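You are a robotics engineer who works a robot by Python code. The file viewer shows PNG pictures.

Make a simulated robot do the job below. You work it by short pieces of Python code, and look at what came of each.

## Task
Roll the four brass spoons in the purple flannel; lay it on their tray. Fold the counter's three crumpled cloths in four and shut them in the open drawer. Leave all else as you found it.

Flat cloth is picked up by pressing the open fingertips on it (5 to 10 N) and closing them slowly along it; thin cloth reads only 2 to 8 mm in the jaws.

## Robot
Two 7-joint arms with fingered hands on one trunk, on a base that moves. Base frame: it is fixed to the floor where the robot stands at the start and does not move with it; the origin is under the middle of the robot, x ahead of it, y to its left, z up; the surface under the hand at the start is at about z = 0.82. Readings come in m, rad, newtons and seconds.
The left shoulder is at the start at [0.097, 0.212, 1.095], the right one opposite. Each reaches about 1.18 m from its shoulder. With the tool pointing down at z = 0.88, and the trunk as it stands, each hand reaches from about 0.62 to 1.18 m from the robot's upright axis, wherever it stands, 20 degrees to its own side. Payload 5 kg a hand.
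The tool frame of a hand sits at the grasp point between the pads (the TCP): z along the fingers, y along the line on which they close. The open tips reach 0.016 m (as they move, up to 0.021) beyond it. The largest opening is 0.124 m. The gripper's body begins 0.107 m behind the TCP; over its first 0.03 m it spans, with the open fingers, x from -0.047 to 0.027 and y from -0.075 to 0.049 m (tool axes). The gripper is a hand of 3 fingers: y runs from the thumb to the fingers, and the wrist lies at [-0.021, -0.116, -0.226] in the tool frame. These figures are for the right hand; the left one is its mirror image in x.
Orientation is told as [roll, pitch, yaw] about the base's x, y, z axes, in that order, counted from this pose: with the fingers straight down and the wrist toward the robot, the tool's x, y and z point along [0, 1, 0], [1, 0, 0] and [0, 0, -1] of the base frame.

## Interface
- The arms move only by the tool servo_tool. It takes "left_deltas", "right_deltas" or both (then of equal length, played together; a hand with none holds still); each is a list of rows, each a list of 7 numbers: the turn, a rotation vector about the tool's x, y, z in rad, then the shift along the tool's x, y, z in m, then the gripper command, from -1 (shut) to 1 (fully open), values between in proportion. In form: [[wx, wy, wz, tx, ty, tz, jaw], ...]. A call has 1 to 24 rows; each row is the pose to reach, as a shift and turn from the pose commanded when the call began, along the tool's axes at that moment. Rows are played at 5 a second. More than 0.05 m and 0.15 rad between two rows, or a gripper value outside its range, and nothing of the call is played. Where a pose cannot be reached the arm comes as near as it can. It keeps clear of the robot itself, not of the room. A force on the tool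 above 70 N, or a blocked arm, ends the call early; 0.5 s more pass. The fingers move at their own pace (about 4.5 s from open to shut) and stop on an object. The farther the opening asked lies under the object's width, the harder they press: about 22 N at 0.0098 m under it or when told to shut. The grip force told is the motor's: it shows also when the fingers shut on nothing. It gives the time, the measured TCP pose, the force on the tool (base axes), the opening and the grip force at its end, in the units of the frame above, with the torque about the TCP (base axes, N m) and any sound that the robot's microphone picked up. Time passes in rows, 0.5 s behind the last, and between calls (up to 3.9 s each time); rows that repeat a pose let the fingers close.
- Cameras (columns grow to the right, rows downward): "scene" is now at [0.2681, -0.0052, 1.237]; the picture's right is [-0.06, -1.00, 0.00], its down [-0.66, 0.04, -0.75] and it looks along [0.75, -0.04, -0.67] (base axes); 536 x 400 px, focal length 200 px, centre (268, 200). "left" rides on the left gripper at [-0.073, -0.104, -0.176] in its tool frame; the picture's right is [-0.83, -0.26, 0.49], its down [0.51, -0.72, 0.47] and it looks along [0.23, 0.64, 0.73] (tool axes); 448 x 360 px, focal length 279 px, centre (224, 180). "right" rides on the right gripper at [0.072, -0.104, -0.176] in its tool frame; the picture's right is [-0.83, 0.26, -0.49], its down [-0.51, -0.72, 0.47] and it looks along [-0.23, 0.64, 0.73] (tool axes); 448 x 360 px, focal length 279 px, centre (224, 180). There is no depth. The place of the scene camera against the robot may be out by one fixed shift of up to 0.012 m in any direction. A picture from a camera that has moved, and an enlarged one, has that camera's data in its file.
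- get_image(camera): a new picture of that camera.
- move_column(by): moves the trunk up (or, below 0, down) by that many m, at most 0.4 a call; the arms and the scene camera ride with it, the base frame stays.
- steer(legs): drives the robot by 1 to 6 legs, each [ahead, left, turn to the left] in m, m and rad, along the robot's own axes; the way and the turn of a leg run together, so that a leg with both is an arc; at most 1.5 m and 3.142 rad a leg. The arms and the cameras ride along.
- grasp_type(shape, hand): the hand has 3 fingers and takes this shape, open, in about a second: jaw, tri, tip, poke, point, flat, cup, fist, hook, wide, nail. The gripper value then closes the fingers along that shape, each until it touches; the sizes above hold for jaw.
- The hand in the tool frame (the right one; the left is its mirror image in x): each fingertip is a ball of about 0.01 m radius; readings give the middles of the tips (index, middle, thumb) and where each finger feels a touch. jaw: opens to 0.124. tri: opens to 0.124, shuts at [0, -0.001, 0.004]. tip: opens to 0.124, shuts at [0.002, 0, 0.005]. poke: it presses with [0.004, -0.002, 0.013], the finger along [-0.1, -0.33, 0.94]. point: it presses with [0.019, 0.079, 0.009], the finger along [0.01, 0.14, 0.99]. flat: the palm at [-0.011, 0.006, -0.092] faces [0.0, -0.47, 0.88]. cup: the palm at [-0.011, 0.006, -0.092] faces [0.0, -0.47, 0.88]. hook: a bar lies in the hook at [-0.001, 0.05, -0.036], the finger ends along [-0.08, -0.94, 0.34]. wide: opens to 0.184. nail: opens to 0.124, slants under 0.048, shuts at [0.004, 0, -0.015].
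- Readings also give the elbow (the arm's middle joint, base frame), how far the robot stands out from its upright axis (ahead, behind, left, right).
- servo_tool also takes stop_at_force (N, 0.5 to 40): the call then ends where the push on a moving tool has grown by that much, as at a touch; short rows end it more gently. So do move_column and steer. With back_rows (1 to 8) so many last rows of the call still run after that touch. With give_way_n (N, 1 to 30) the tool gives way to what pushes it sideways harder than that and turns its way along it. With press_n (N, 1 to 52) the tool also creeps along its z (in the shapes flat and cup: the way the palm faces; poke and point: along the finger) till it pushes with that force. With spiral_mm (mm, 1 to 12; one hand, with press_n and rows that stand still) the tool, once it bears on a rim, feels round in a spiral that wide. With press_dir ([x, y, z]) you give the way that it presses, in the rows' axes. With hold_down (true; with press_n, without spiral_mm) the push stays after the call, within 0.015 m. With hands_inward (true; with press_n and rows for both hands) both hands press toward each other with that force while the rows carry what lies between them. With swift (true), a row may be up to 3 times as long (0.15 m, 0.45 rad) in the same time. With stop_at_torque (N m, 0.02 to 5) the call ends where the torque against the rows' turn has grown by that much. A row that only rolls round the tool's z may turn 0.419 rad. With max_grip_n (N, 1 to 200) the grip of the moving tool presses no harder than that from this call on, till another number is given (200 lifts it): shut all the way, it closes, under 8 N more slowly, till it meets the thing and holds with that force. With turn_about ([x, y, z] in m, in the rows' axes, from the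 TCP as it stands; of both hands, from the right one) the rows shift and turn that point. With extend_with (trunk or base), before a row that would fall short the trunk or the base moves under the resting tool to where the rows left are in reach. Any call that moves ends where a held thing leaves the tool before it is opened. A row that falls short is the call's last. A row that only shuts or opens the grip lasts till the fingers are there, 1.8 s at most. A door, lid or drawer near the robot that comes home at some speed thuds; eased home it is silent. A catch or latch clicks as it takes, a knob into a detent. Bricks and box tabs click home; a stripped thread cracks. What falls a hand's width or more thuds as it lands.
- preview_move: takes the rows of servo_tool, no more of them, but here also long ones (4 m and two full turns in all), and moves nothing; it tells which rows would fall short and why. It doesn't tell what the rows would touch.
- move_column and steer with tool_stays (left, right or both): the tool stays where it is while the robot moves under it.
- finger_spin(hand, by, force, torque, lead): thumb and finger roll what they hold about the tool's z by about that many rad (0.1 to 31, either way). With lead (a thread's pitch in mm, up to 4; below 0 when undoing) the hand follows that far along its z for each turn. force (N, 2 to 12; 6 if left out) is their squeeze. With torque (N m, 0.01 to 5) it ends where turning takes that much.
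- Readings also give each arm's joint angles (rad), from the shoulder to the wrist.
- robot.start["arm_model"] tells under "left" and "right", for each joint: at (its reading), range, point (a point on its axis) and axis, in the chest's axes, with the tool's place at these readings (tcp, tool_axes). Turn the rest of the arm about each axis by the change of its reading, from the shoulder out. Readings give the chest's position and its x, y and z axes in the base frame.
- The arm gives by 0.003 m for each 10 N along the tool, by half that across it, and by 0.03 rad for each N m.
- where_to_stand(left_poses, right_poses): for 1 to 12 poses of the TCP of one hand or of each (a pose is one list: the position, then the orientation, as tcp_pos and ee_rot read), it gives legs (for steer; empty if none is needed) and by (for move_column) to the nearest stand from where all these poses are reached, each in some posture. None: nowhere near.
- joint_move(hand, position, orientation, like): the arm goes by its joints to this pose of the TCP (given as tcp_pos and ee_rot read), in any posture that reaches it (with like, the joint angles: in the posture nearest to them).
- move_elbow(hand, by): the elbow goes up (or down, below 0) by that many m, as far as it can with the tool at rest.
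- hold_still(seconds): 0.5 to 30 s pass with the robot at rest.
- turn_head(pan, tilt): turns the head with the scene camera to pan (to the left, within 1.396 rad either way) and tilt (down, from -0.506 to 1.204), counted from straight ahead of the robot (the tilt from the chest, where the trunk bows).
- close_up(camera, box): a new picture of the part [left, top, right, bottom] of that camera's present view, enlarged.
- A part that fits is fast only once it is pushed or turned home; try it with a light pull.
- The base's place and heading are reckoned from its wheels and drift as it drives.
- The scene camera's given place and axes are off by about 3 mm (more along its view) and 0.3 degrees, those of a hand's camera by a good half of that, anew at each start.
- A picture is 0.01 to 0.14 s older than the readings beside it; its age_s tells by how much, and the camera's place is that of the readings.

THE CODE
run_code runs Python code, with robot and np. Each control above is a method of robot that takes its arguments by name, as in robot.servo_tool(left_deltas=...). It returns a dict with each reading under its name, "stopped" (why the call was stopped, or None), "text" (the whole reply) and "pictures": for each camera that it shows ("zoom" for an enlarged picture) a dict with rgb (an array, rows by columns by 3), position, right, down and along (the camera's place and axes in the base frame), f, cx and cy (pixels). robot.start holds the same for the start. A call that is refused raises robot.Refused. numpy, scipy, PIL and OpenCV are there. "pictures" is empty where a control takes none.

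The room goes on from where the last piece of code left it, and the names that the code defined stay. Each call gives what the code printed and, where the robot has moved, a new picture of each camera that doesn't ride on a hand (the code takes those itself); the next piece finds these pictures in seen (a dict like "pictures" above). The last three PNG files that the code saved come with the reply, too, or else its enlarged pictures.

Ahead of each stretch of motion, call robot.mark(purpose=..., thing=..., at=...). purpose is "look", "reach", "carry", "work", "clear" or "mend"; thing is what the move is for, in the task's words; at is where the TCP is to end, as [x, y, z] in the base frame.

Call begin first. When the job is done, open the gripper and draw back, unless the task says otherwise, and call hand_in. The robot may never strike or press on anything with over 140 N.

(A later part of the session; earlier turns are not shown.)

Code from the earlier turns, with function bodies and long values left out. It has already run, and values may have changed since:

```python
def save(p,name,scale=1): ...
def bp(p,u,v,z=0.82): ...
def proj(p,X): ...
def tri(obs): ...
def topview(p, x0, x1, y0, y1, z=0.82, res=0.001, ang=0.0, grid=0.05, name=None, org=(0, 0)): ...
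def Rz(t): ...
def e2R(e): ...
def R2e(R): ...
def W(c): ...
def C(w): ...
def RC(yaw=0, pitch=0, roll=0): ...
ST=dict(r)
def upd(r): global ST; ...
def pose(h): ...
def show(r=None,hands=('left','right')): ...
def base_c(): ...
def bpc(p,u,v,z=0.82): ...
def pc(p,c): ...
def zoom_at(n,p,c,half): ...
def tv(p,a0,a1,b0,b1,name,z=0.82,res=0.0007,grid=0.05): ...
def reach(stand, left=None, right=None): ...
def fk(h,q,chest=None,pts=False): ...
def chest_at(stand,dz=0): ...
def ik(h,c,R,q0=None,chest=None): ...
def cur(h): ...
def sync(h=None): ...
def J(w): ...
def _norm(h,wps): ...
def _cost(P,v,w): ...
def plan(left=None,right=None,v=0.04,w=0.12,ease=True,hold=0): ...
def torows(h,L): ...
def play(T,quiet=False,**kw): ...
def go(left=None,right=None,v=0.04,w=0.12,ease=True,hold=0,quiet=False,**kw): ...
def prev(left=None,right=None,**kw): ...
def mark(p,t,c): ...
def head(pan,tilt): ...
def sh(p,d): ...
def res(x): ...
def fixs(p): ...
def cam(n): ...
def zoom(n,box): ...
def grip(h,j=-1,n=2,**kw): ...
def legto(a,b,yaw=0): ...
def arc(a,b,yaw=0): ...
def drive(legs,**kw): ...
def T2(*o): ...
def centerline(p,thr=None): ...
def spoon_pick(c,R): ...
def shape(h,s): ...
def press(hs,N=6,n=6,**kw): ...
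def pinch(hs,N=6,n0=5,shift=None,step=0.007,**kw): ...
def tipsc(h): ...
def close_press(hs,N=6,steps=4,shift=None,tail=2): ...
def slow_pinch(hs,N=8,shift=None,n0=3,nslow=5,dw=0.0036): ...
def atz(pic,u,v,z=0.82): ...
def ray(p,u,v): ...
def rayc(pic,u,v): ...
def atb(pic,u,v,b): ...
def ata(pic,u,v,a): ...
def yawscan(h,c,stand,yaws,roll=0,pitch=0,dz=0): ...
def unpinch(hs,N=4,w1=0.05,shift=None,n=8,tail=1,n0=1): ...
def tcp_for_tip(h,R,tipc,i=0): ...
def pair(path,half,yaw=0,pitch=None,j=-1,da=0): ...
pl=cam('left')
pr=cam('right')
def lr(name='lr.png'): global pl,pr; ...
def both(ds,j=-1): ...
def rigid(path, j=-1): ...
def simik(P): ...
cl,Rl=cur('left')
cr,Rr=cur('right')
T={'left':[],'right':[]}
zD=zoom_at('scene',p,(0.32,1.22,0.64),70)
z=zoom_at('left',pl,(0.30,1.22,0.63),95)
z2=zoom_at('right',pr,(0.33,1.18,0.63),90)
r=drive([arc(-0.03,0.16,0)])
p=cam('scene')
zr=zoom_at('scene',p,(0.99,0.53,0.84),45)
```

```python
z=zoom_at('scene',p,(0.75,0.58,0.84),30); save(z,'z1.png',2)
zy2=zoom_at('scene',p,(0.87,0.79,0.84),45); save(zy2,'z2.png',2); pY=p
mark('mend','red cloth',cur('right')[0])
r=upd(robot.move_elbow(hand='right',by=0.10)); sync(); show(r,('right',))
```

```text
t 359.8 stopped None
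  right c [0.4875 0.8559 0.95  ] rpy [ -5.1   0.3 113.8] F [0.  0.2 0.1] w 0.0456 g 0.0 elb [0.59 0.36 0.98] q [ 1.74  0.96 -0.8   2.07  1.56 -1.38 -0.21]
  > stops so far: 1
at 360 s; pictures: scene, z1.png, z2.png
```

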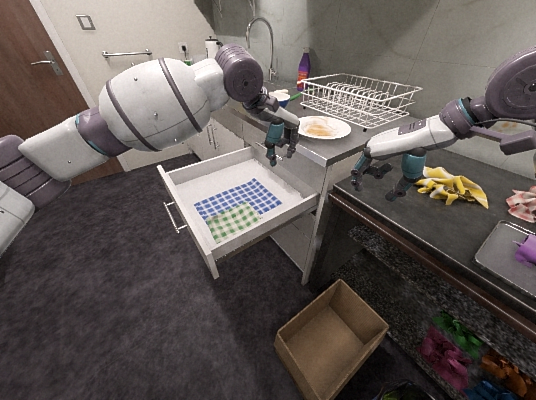

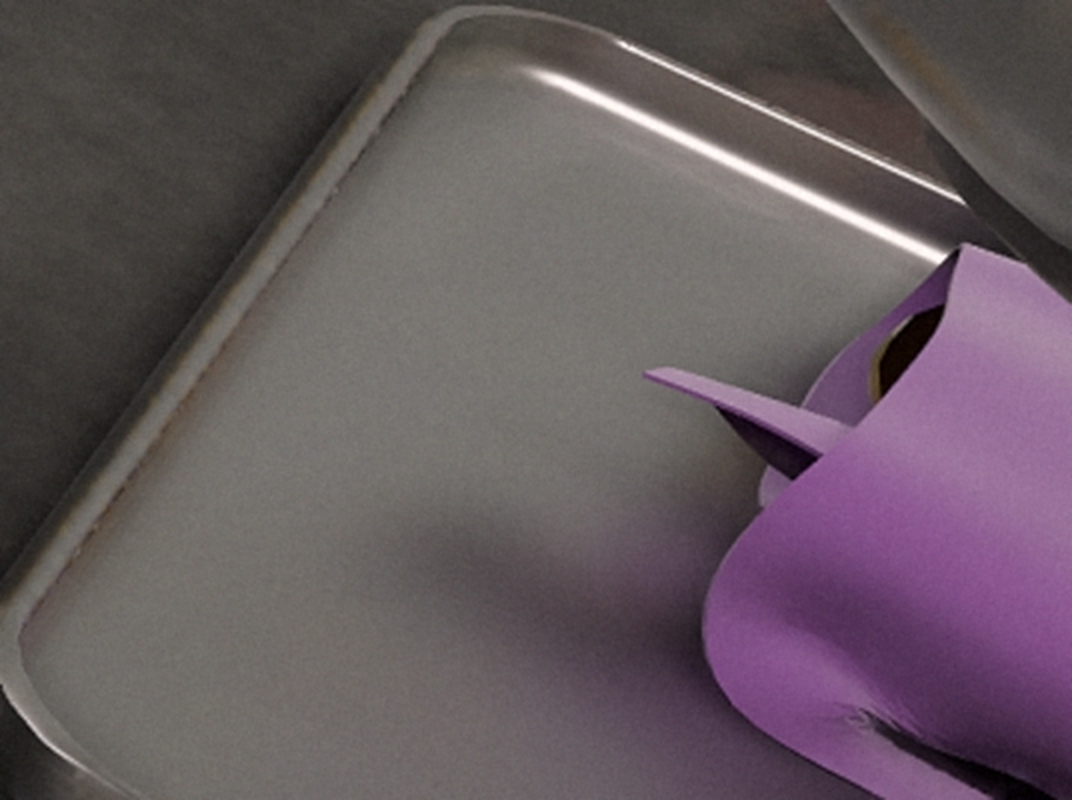

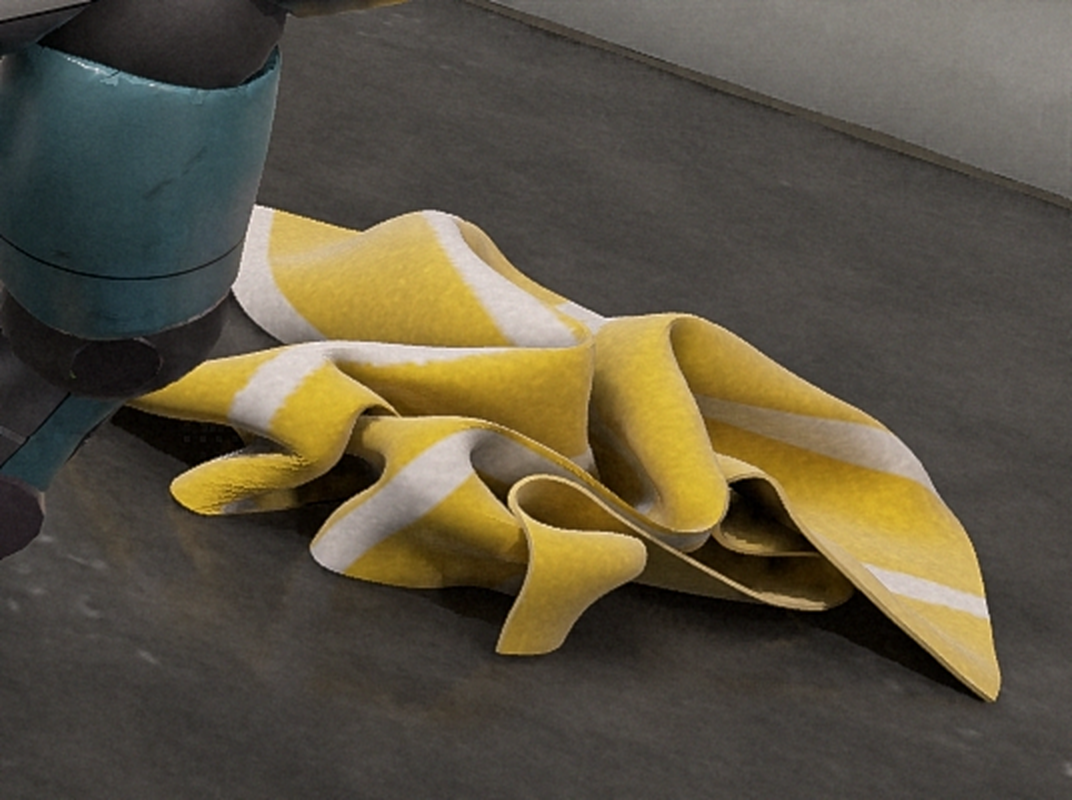

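```python
def legs_via(pts):
    a,b,y=base_c(); out=[]
    for A,B,Yd in pts:
        Y=np.radians(Yd); d=Rz(-y)@np.array([A-a,B-b,0]); t=Y-y; e=Rz(-t/2)@d/np.sinc(t/2/np.pi)
        out.append([float(e[0]),float(e[1]),float(t)]); a,b,y=A,B,Y
    return out
mark('reach','red cloth',(0.92,0.42,0.9))
r=drive(legs_via([(-0.09,0.32,28),(-0.035,0.16,0)]))
p=cam('scene'); zr=zoom_at('scene',p,(0.99,0.53,0.84),45); save(zr,'zr.png',2); lr()
```

```text
t 363.9 stopped None
  left c [0.7697 0.2112 0.9303] rpy [ -0.1   0.  -38. ] F [ 0.6 -0.1  0.2] w 0.0449 g 0.2 elb [0.45 0.65 1.03] q [ 2.    0.71 -1.18  1.79  1.24 -1.26  0.39]
  right c [ 0.6283 -0.0176  0.9498] rpy [-5.   0.1 67.1] F [ 0.   0.  -0.1] w 0.0456 g 0.0 elb [ 0.33 -0.43  0.98] q [ 1.74  0.96 -0.8   2.07  1.56 -1.38 -0.21]
  > stops so far: 1
base [-0.0301  0.1602 -0.0144]
at 364 s; pictures: scene, zr.png, lr.png
```

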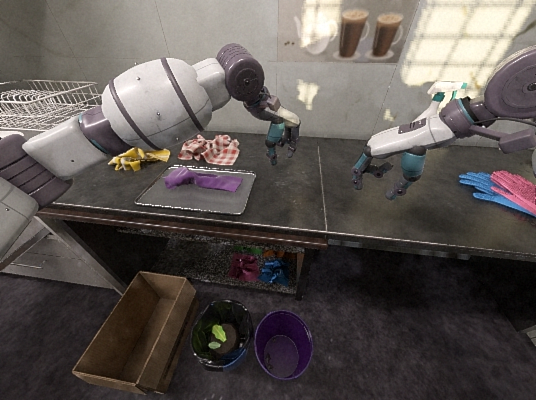

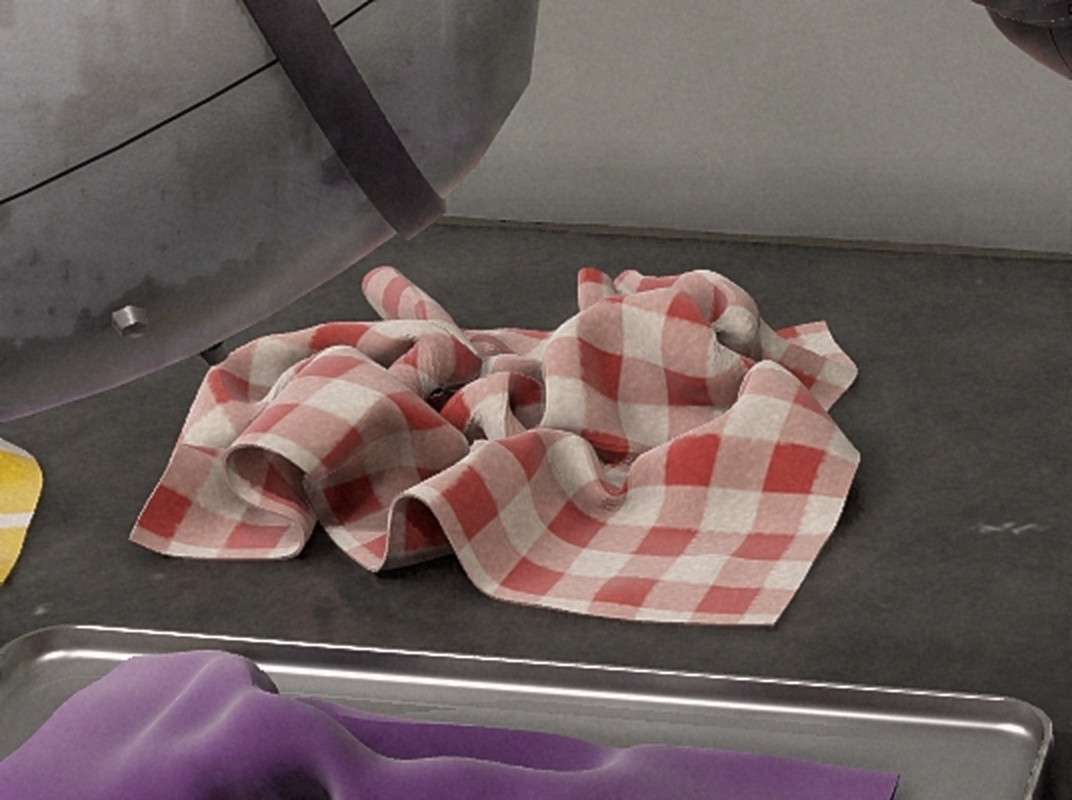

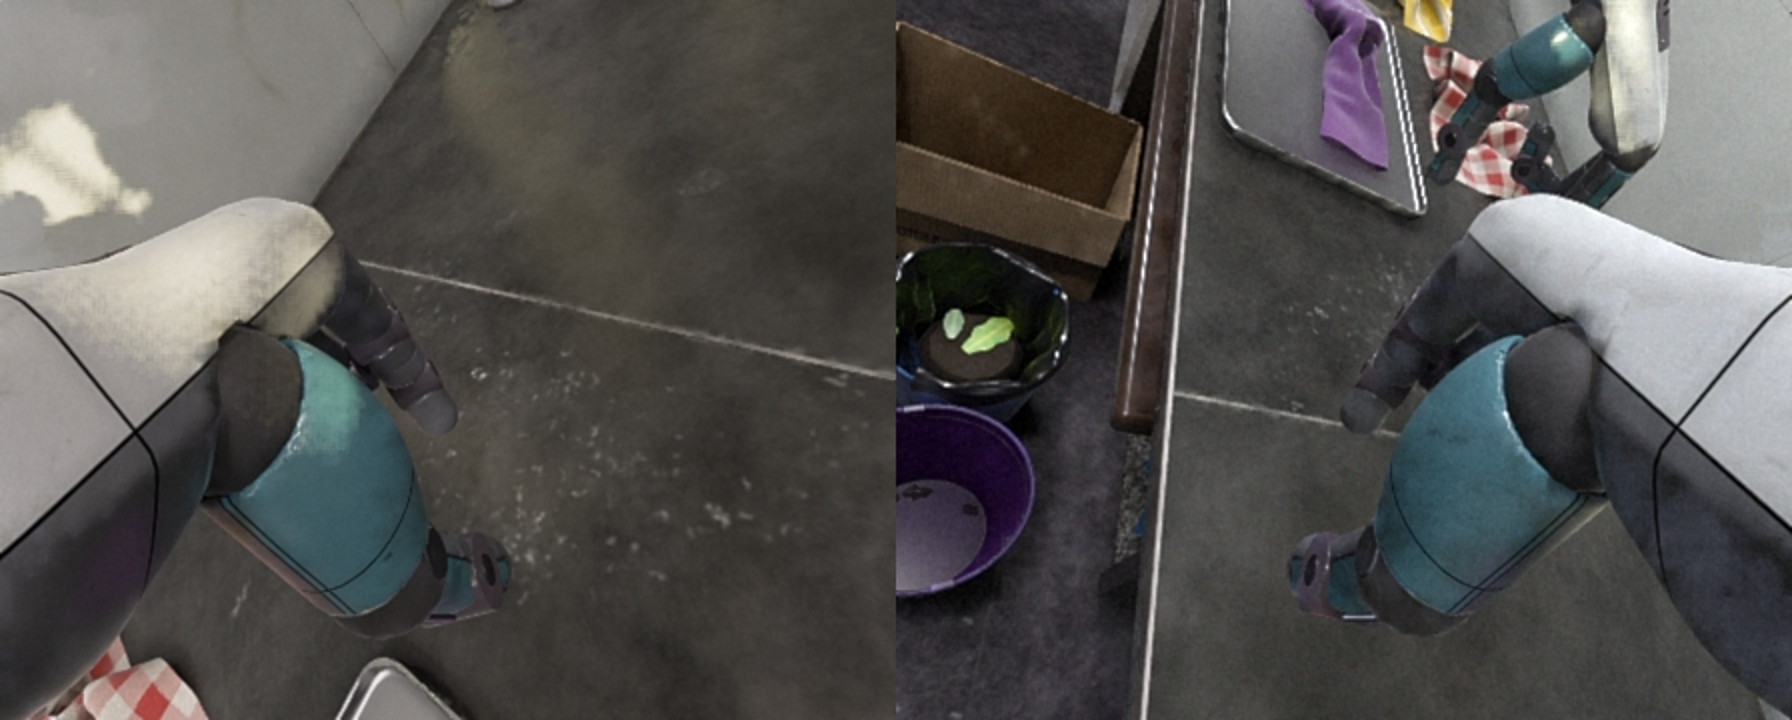

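```python
print([atz(zr,*x) for x in [(775,624),(130,541),(858,457),(826,321),(490,596),(810,560),(843,497)]])
Rw=[((0.76,0.14,0.95),RC(40),J(0.04)),((0.89,0.37,0.91),RC(10),J(0.035)),((0.92,0.418,0.875),RC(4),J(0.035))]
Lw=[((0.75,0.40,0.96),RC(-25),J(0.05)),((0.73,0.62,0.96),RC(-10),J(0.055)),((0.73,0.68,0.96),RC(-10),J(0.06))]
simik(dict(right=Rw)); prev(left=Lw,right=Rw)
```

```text
[array([0.882, 0.413, 0.82 ]), array([0.904, 0.653, 0.82 ]), array([1.001, 0.415, 0.82 ]), array([1.113, 0.457, 0.82 ]), array([0.886, 0.514, 0.82 ]), array([0.925, 0.412, 0.82 ]), array([0.97 , 0.412, 0.82 ])]
right [0.76 0.14 0.95] e0.000 elb [ 0.47 -0.28  0.98] wr [0.69 0.05 1.18] zdir [ 0.  0. -1.]
right [0.89 0.37 0.91] e0.000 elb [ 0.54 -0.02  1.02] wr [0.78 0.33 1.14] zdir [ 0.  0. -1.]
right [0.92  0.418 0.875] e0.000 elb [0.53 0.05 1.03] wr [0.81 0.39 1.1 ] zdir [ 0.  0. -1.]
15 rows: every row is in reach
left fingertips at the last pose, as now bent (base frame): [[0.938, 0.395, 0.955], [0.912, 0.425, 1.017], [0.879, 0.428, 0.956]]
right fingertips at the last pose, as now bent (base frame): [[1.038, 0.095, 0.87], [0.998, 0.091, 0.932], [0.971, 0.11, 0.871]]
at 364 s; pictures: scene
```

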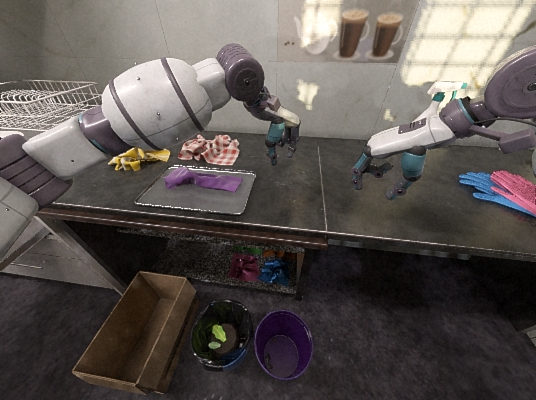

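```python
mark('reach','red cloth',(0.922,0.424,0.835))
Rw=[((0.76,0.14,0.95),RC(40),J(0.042)),((0.89,0.37,0.915),RC(10),J(0.04)),((0.92,0.42,0.88),RC(3),J(0.04))]
Lw=[((0.75,0.40,0.96),RC(-25),J(0.05)),((0.73,0.60,0.96),RC(-10),J(0.055)),((0.73,0.66,0.96),RC(-10),J(0.06))]
go(left=Lw,right=Rw,v=0.045)
lr(); z=zoom_at('right',pr,(0.97,0.46,0.83),130); save(z,'z1.png',2)
tv(pr,0.82,1.2,0.35,0.72,'tv.png',z=0.822,res=0.0005)
```

```text
t 367.6 stopped None
  left c [0.7297 0.6603 0.9601] rpy [  0.1   0.2 -10. ] F [ 0.5 -0.   0.1] w 0.0595 g 0.1 elb [0.21 0.83 1.07] q [ 1.93  1.34 -1.06  1.73  1.42 -1.2   0.21]
  right c [0.9206 0.4211 0.8797] rpy [-0.1 -0.2  3.1] F [ 0.3 -0.1 -0.3] w 0.0401 g 0.0 elb [0.53 0.05 1.06] q [ 2.12 -0.15 -1.37  0.85  0.84 -1.29  0.97]
  > left joints allow a turn about the tool's z of: [2.967, -2.967]
  > right joints allow a turn about the tool's z of: [0.524, -1.222]
  > stops so far: 1
at 368 s; pictures: scene, lr.png, z1.png, tv.png
```

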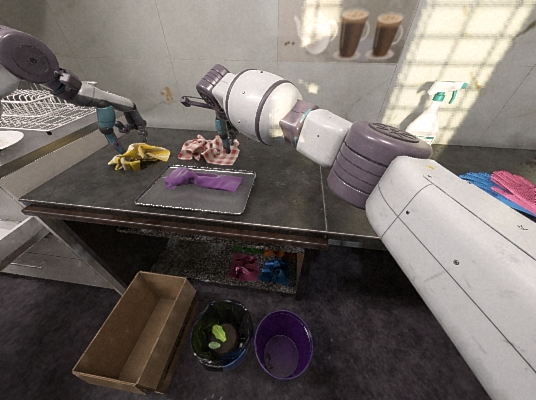

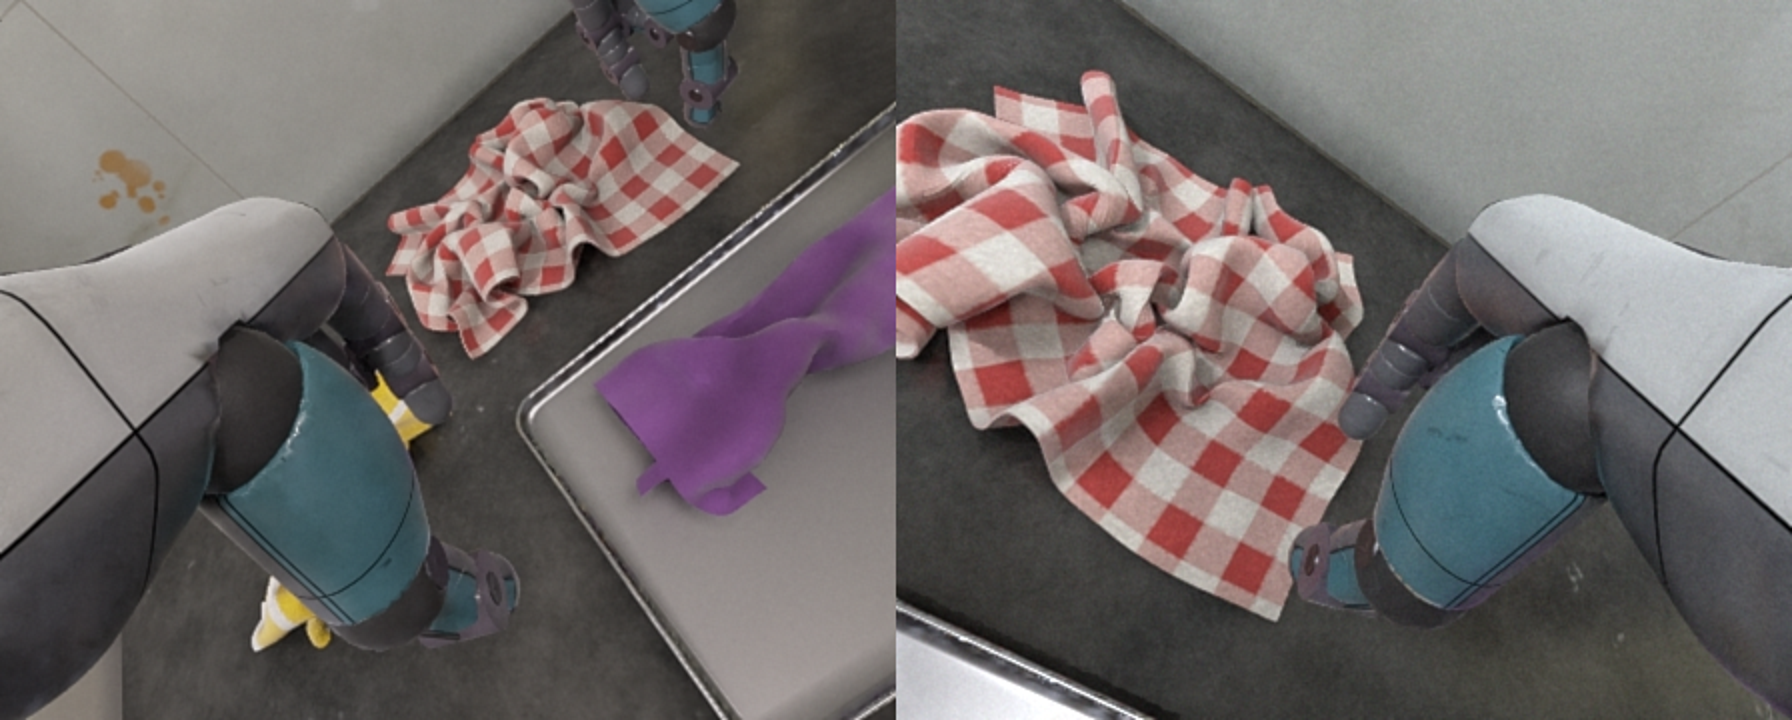

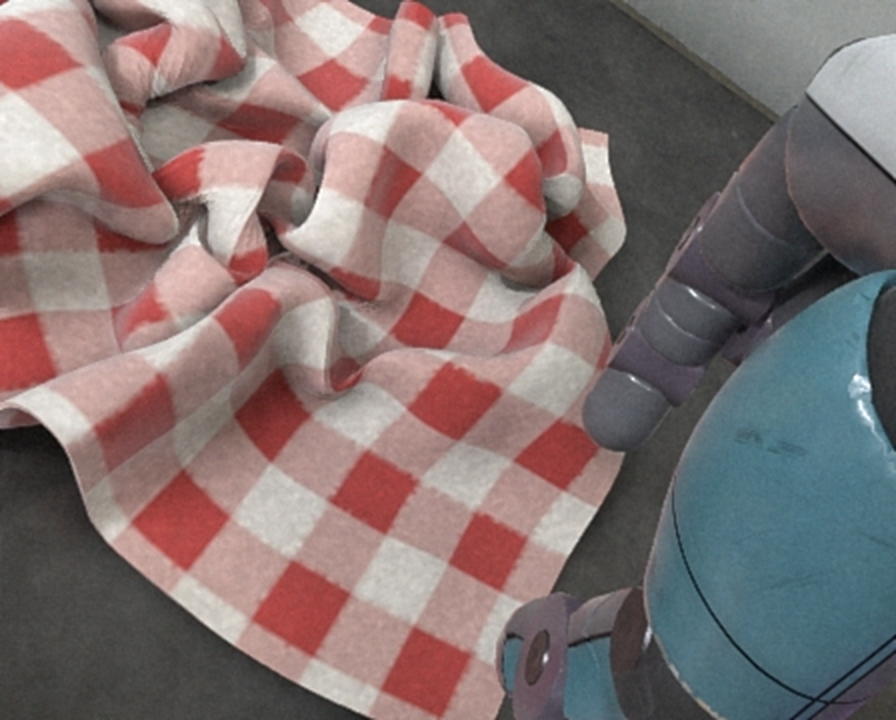

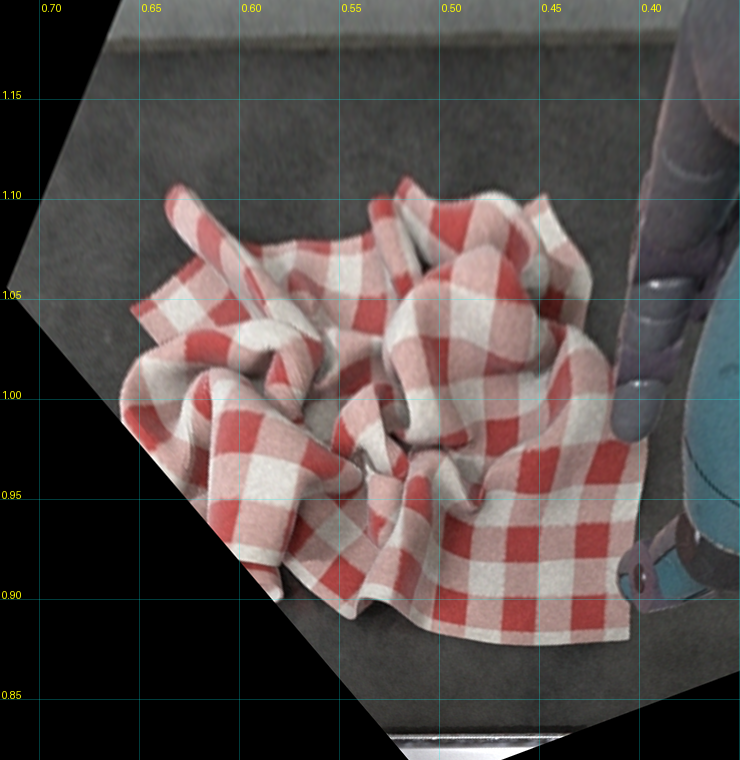

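```python
go(right=[((0.925,0.416,0.852),RC(0),J(0.04)),((0.925,0.416,0.835),RC(0),J(0.04))],v=0.025,quiet=True)
press(['right'],N=5,n=4)
z0=cur('right')[0][2]
mark('work','red cloth',(0.765,-0.22,0.833))
go(right=[((0.918,0.30,z0),RC(0),J(0.04)),((0.895,0.12,z0),RC(0),J(0.04)),((0.83,-0.07,z0),RC(0),J(0.04)),((0.765,-0.22,z0),RC(0),J(0.04))],v=0.032,press_n=5)
p=cam('scene'); z1=zoom_at('scene',p,(0.85,0.02,0.83),80); save(z1,'z1.png',2); lr()
```

```text
t 370.3 stopped None
  right c [0.9243 0.4155 0.8348] rpy [ 0.2  0.2 -0.1] F [0.6 0.  5. ] w 0.0401 g 0.1 elb [0.53 0.05 1.05] q [ 2.1  -0.16 -1.44  0.82  0.86 -1.25  1.05]
  > right_touch: [[0.0046, 0.0333, 0.0165], -, -]
  > right joints allow a turn about the tool's z of: [0.524, -1.222]
  > stops so far: 1
t 375.2 stopped None
  right c [ 0.7656 -0.2191  0.8349] rpy [0.  0.  0.3] F [0.5 0.9 5. ] w 0.0326 g 0.7 elb [ 0.28 -0.48  1.01] q [ 1.79  1.14 -1.12  1.84  1.03 -1.17  0.7 ]
  > right joints allow a turn about the tool's z of: [2.443, -3.316]
  > stops so far: 1
at 375 s; pictures: scene, z1.png, lr.png
```

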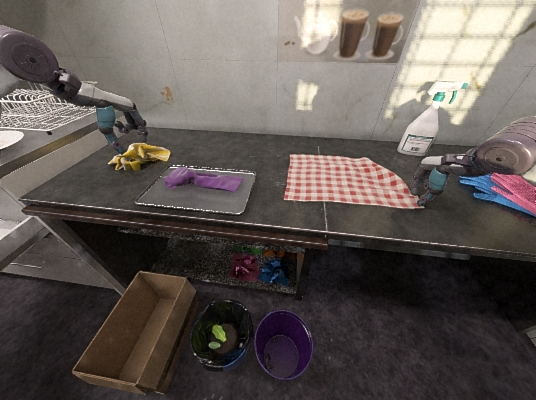

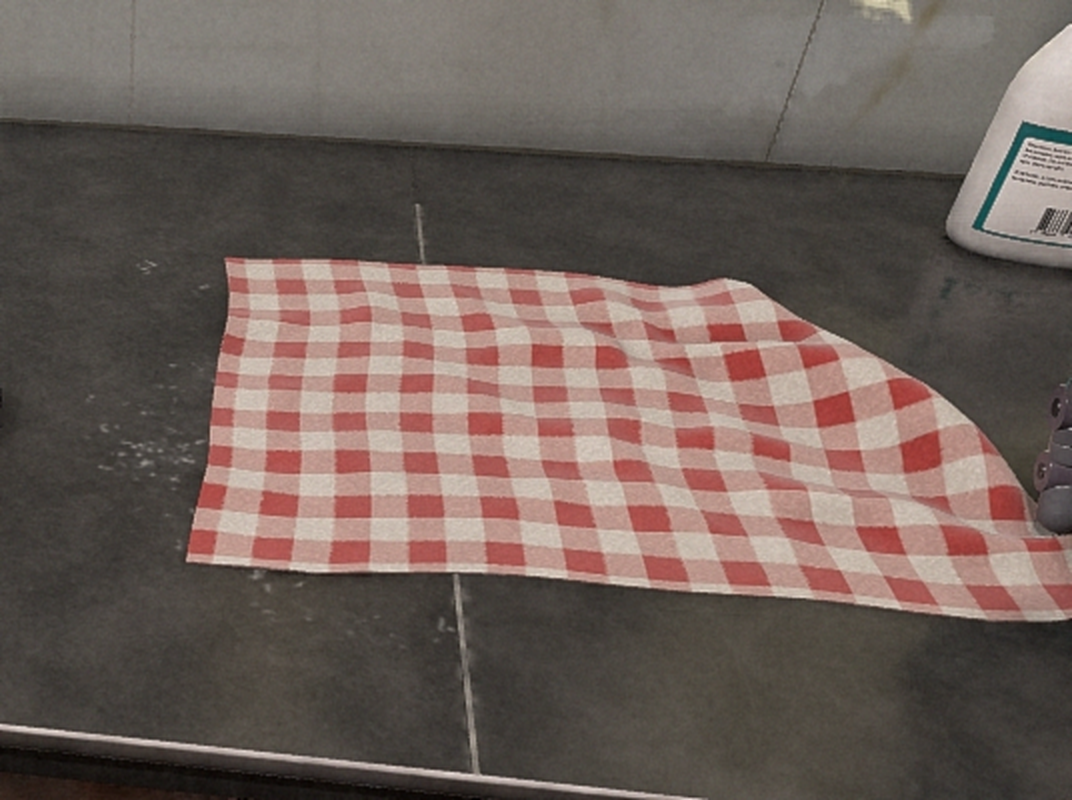

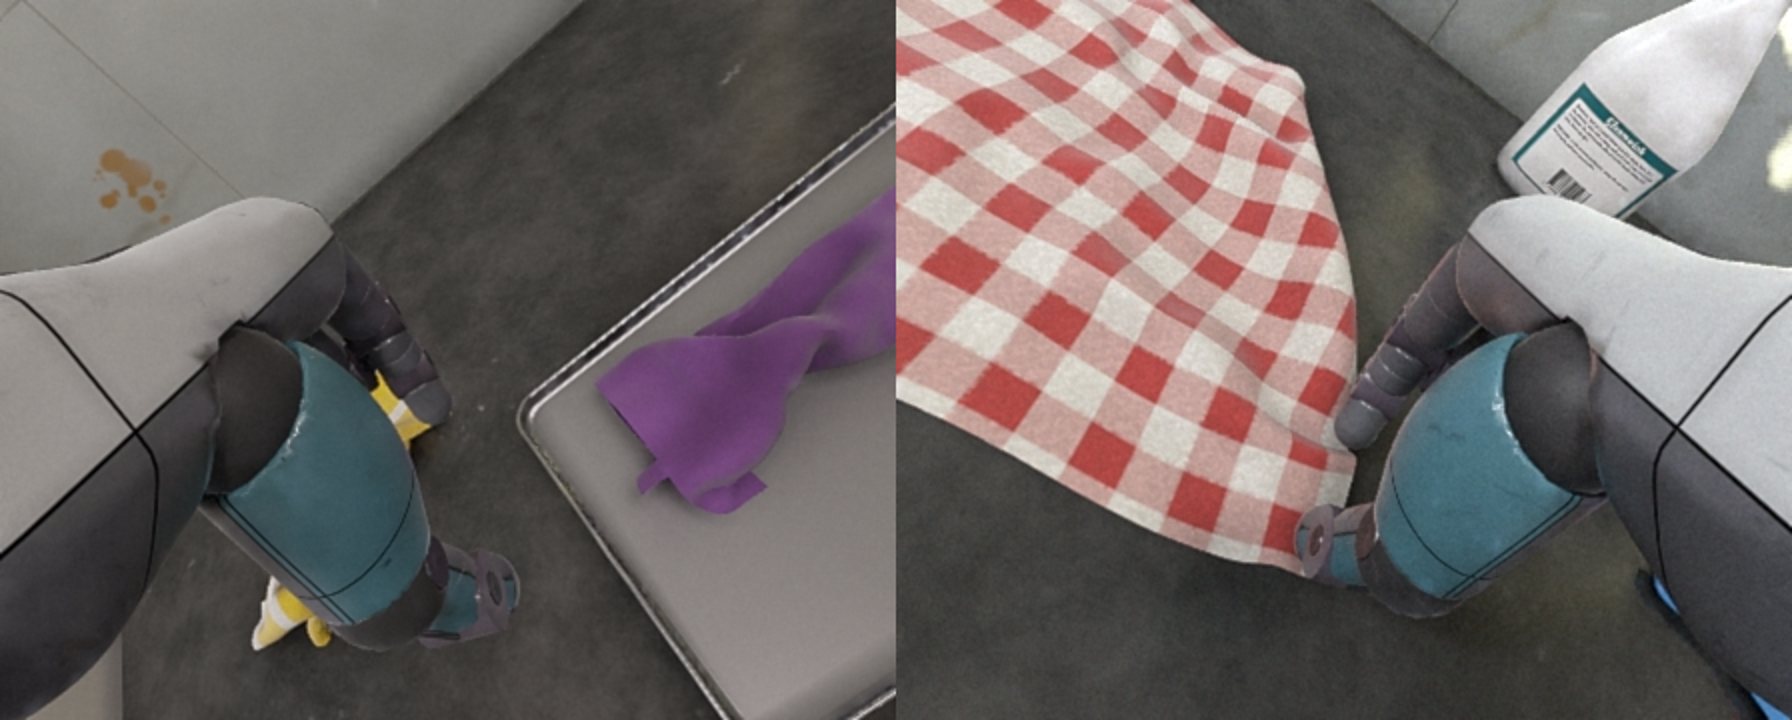

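```python
print([atz(z1,*x,0.822) for x in [(186,561),(226,258),(213,405),(730,280),(1040,530)]])
cr,Rr=cur('right')
mark('work','red cloth',cr+[0.005,-0.095,0])
go(right=[(cr+[0.008,-0.095,0],Rr,J(0.04))],v=0.03,press_n=5,quiet=True)
cr,Rr=cur('right')
mark('reach','red cloth',(0.865,0.085,0.835))
go(left=[((0.78,0.42,0.95),RC(-8),J(0.09)),((0.85,0.15,0.92),RC(-2),J(0.11)),((0.865,0.09,0.885),RC(0),J(0.11))],
   right=[(cr+[0,0,0.04],Rr,J(0.05)),(cr+[0.02,0.02,0.07],Rr,J(0.055)),((0.81,-0.26,0.91),RC(0),J(0.06))],v=0.045)
p=cam('scene'); z1=zoom_at('scene',p,(0.85,-0.1,0.83),80); save(z1,'z1.png',2); lr()
tv(pl,0.65,1.1,-0.15,0.2,'tv.png',z=0.822,res=0.0006)
```

```text
[array([0.702, 0.196, 0.822]), array([0.996, 0.195, 0.822]), array([0.832, 0.192, 0.822]), array([ 1.013, -0.114,  0.822]), array([ 0.784, -0.21 ,  0.822])]
t 380.1 stopped None
  left c [0.8657 0.0896 0.8867] rpy [-0.  -0.1 -0.1] F [0.5 0.2 0. ] w 0.1112 g 0.0 elb [0.53 0.49 1.03] q [ 2.04  0.33 -1.3   1.47  0.82 -1.47  1.09]
  right c [ 0.8097 -0.2601  0.9079] rpy [ 0.   0.1 -0.1] F [ 0.4  0.6 -0.1] w 0.0598 g 0.1 elb [ 0.3  -0.46  1.03] q [ 1.88  1.08 -1.05  1.67  1.12 -1.26  0.54]
  > left joints allow a turn about the tool's z of: [2.269, -1.92]
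  > right joints allow a turn about the tool's z of: [2.793, -2.967]
  > stops so far: 1
at 380 s; pictures: scene, z1.png, lr.png, tv.png
```

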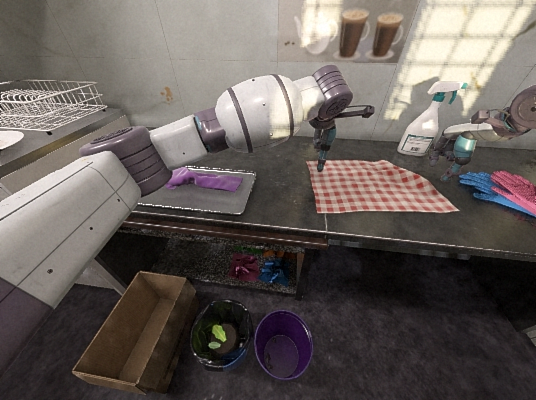

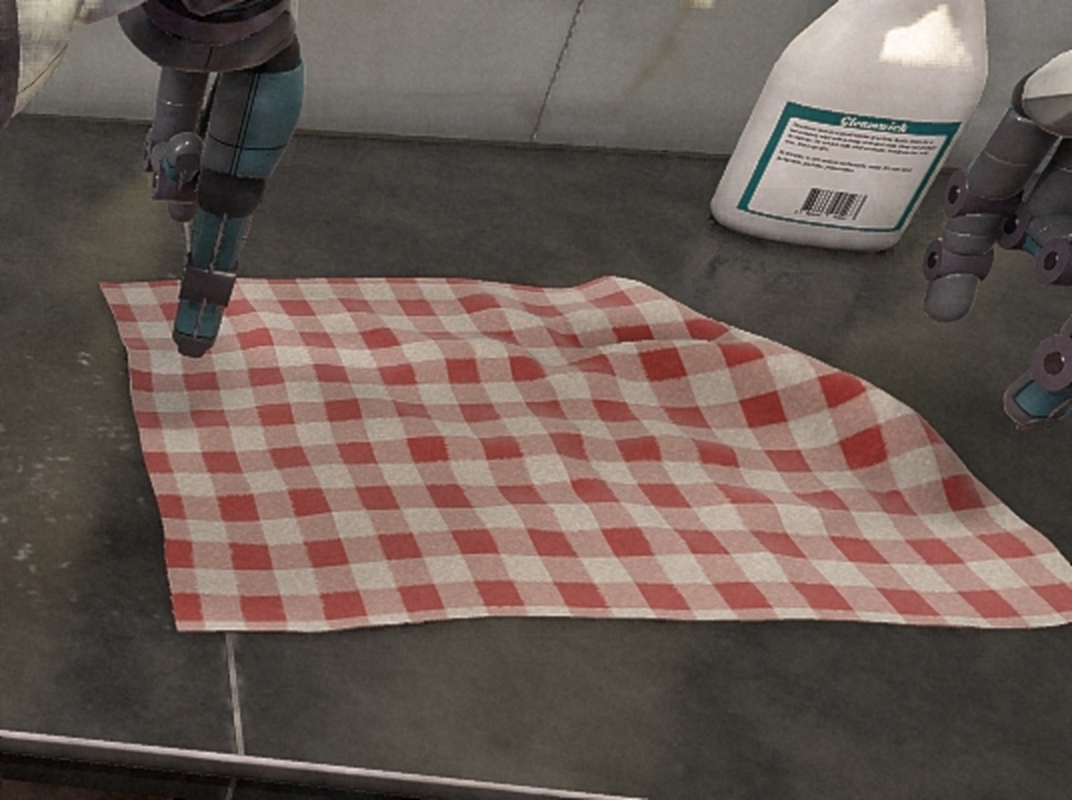

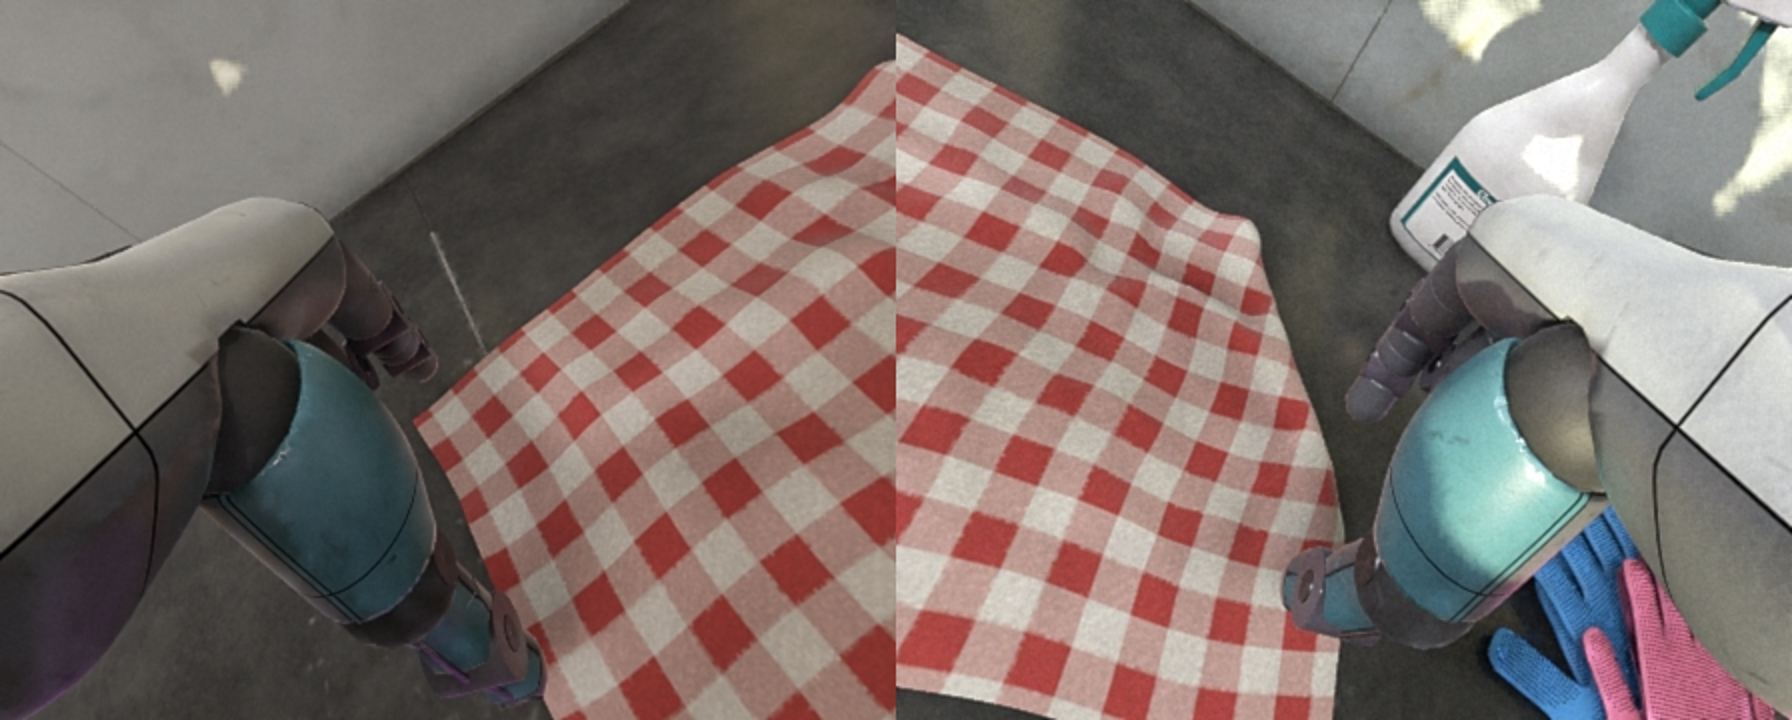

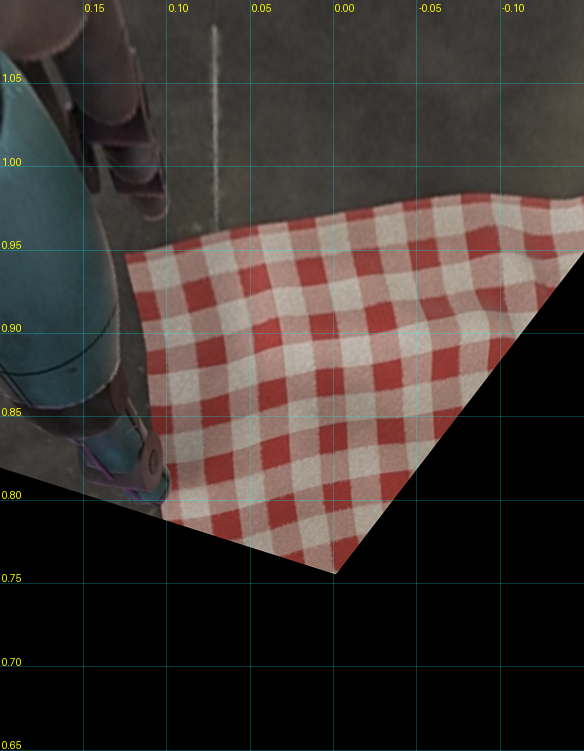

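```python
print([atz(z1,*x,0.822) for x in [(176,630),(100,283),(140,432)]])
mark('work','red cloth',(0.80,0.275,0.835))
go(left=[((0.81,0.091,0.862),RC(5),J(0.11)),((0.804,0.091,0.836),RC(6),J(0.11))],v=0.03,quiet=True)
press(['left'],N=5,n=4)
cl,Rl=cur('left')
go(left=[((0.80,0.18,cl[2]),RC(3),J(0.11)),((0.80,0.277,cl[2]),RC(0),J(0.11))],v=0.028,press_n=5)
p=cam('scene'); z1=zoom_at('scene',p,(0.82,0.06,0.83),85); save(z1,'z1.png',2); lr()
```

```text
[array([0.658, 0.093, 0.822]), array([0.951, 0.127, 0.822]), array([0.802, 0.106, 0.822])]
t 382.3 stopped None
  left c [0.804  0.091  0.8308] rpy [-0.2  0.   6.2] F [0.4 0.1 5.7] w 0.1112 g 0.0 elb [0.52 0.5  0.99] q [ 1.96  0.37 -1.34  1.66  0.73 -1.57  1.31]
  > left joints allow a turn about the tool's z of: [3.84, -2.094]
  > stops so far: 1
t 384.4 stopped None
  left c [0.7998 0.2765 0.8309] rpy [ 0.1 -0.1  0.2] F [-0.1 -0.4  6.2] w 0.1125 g 5.5 elb [0.43 0.66 0.99] q [ 1.88  0.72 -1.23  1.82  0.81 -1.42  1.04]
  > left joints allow a turn about the tool's z of: [3.665, -2.094]
  > stops so far: 1
at 385 s; pictures: scene, z1.png, lr.png
```

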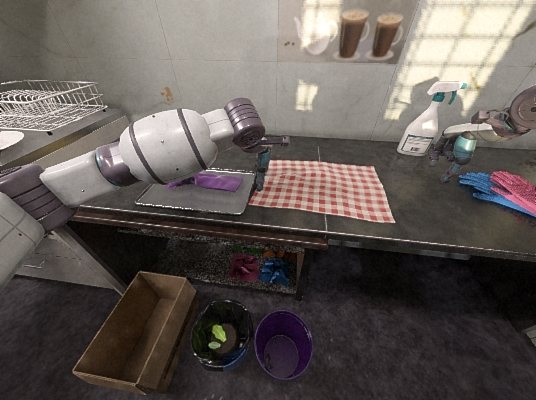

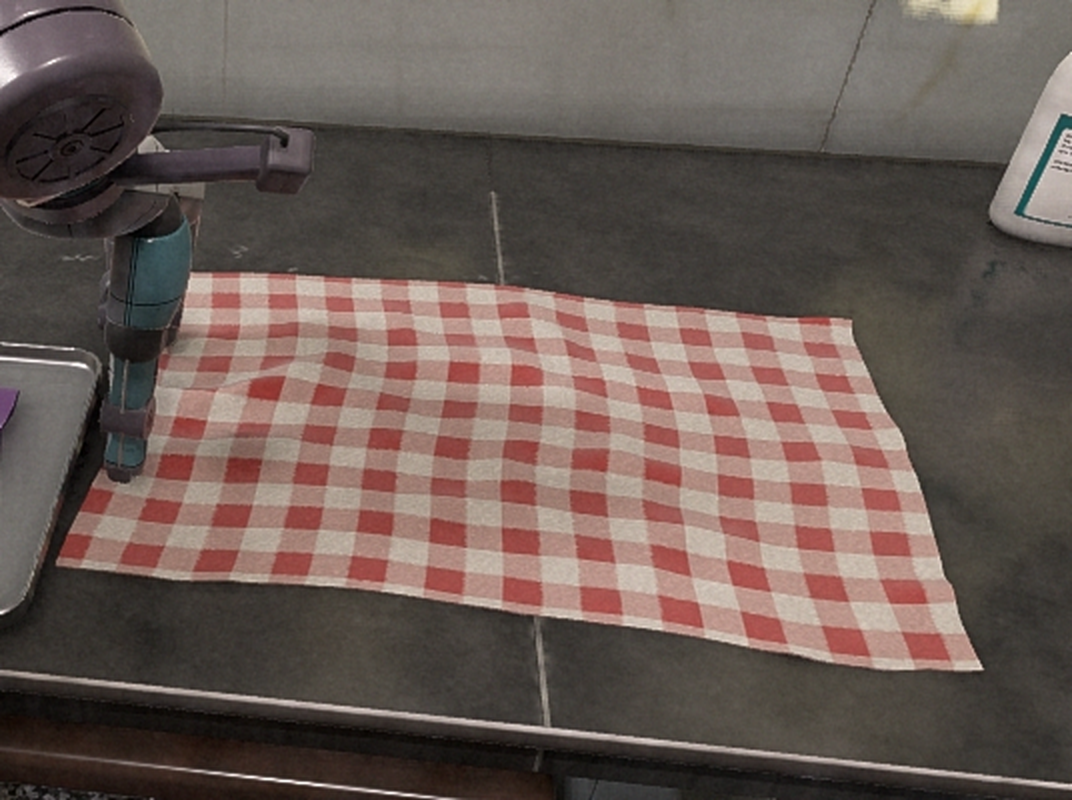

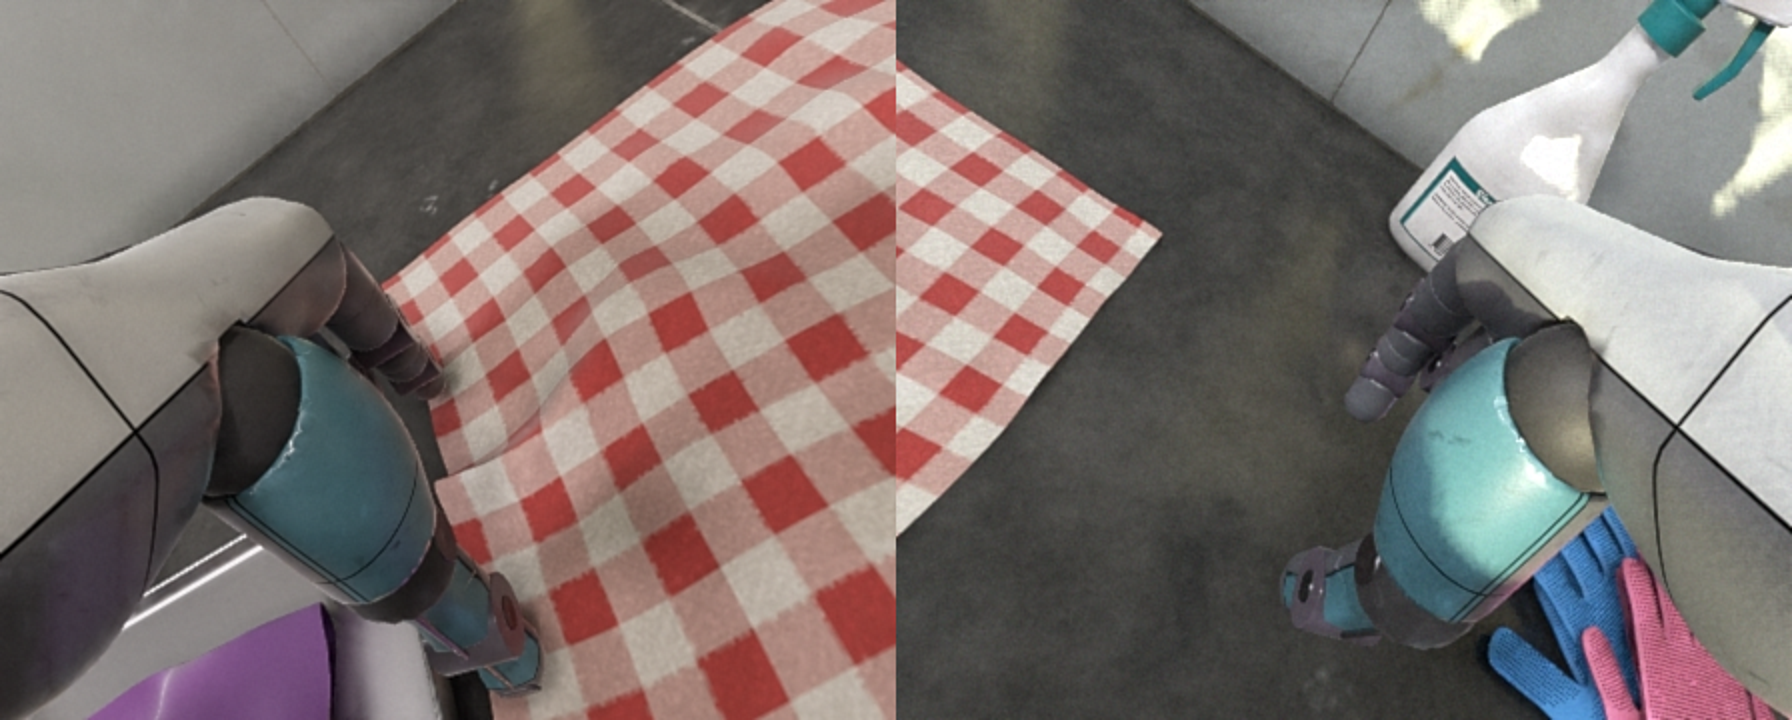

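```python
print([atz(z1,*x,0.822) for x in [(56,566),(852,319),(983,669),(190,272)]])
print(atz(pr,1162-896,235,0.822), [atz(pl,*x,0.822) for x in [(385,286),(436,483),(447,472),(432,412),(447,520)]])
tv(z1,0.6,1.0,-0.2,0.35,'tv.png',z=0.822,res=0.0005)
tv(pl,0.68,1.0,0.05,0.35,'tvl.png',z=0.824,res=0.0005)
```

```text
[array([0.659, 0.298, 0.822]), array([ 0.947, -0.14 ,  0.822]), array([ 0.651, -0.123,  0.822]), array([0.946, 0.272, 0.822])]
[ 0.944 -0.138  0.822] [array([0.931, 0.283, 0.822]), array([0.807, 0.286, 0.822]), array([0.809, 0.28 , 0.822]), array([0.84 , 0.278, 0.822]), array([0.791, 0.285, 0.822])]
at 385 s; pictures: tv.png, tvl.png
```

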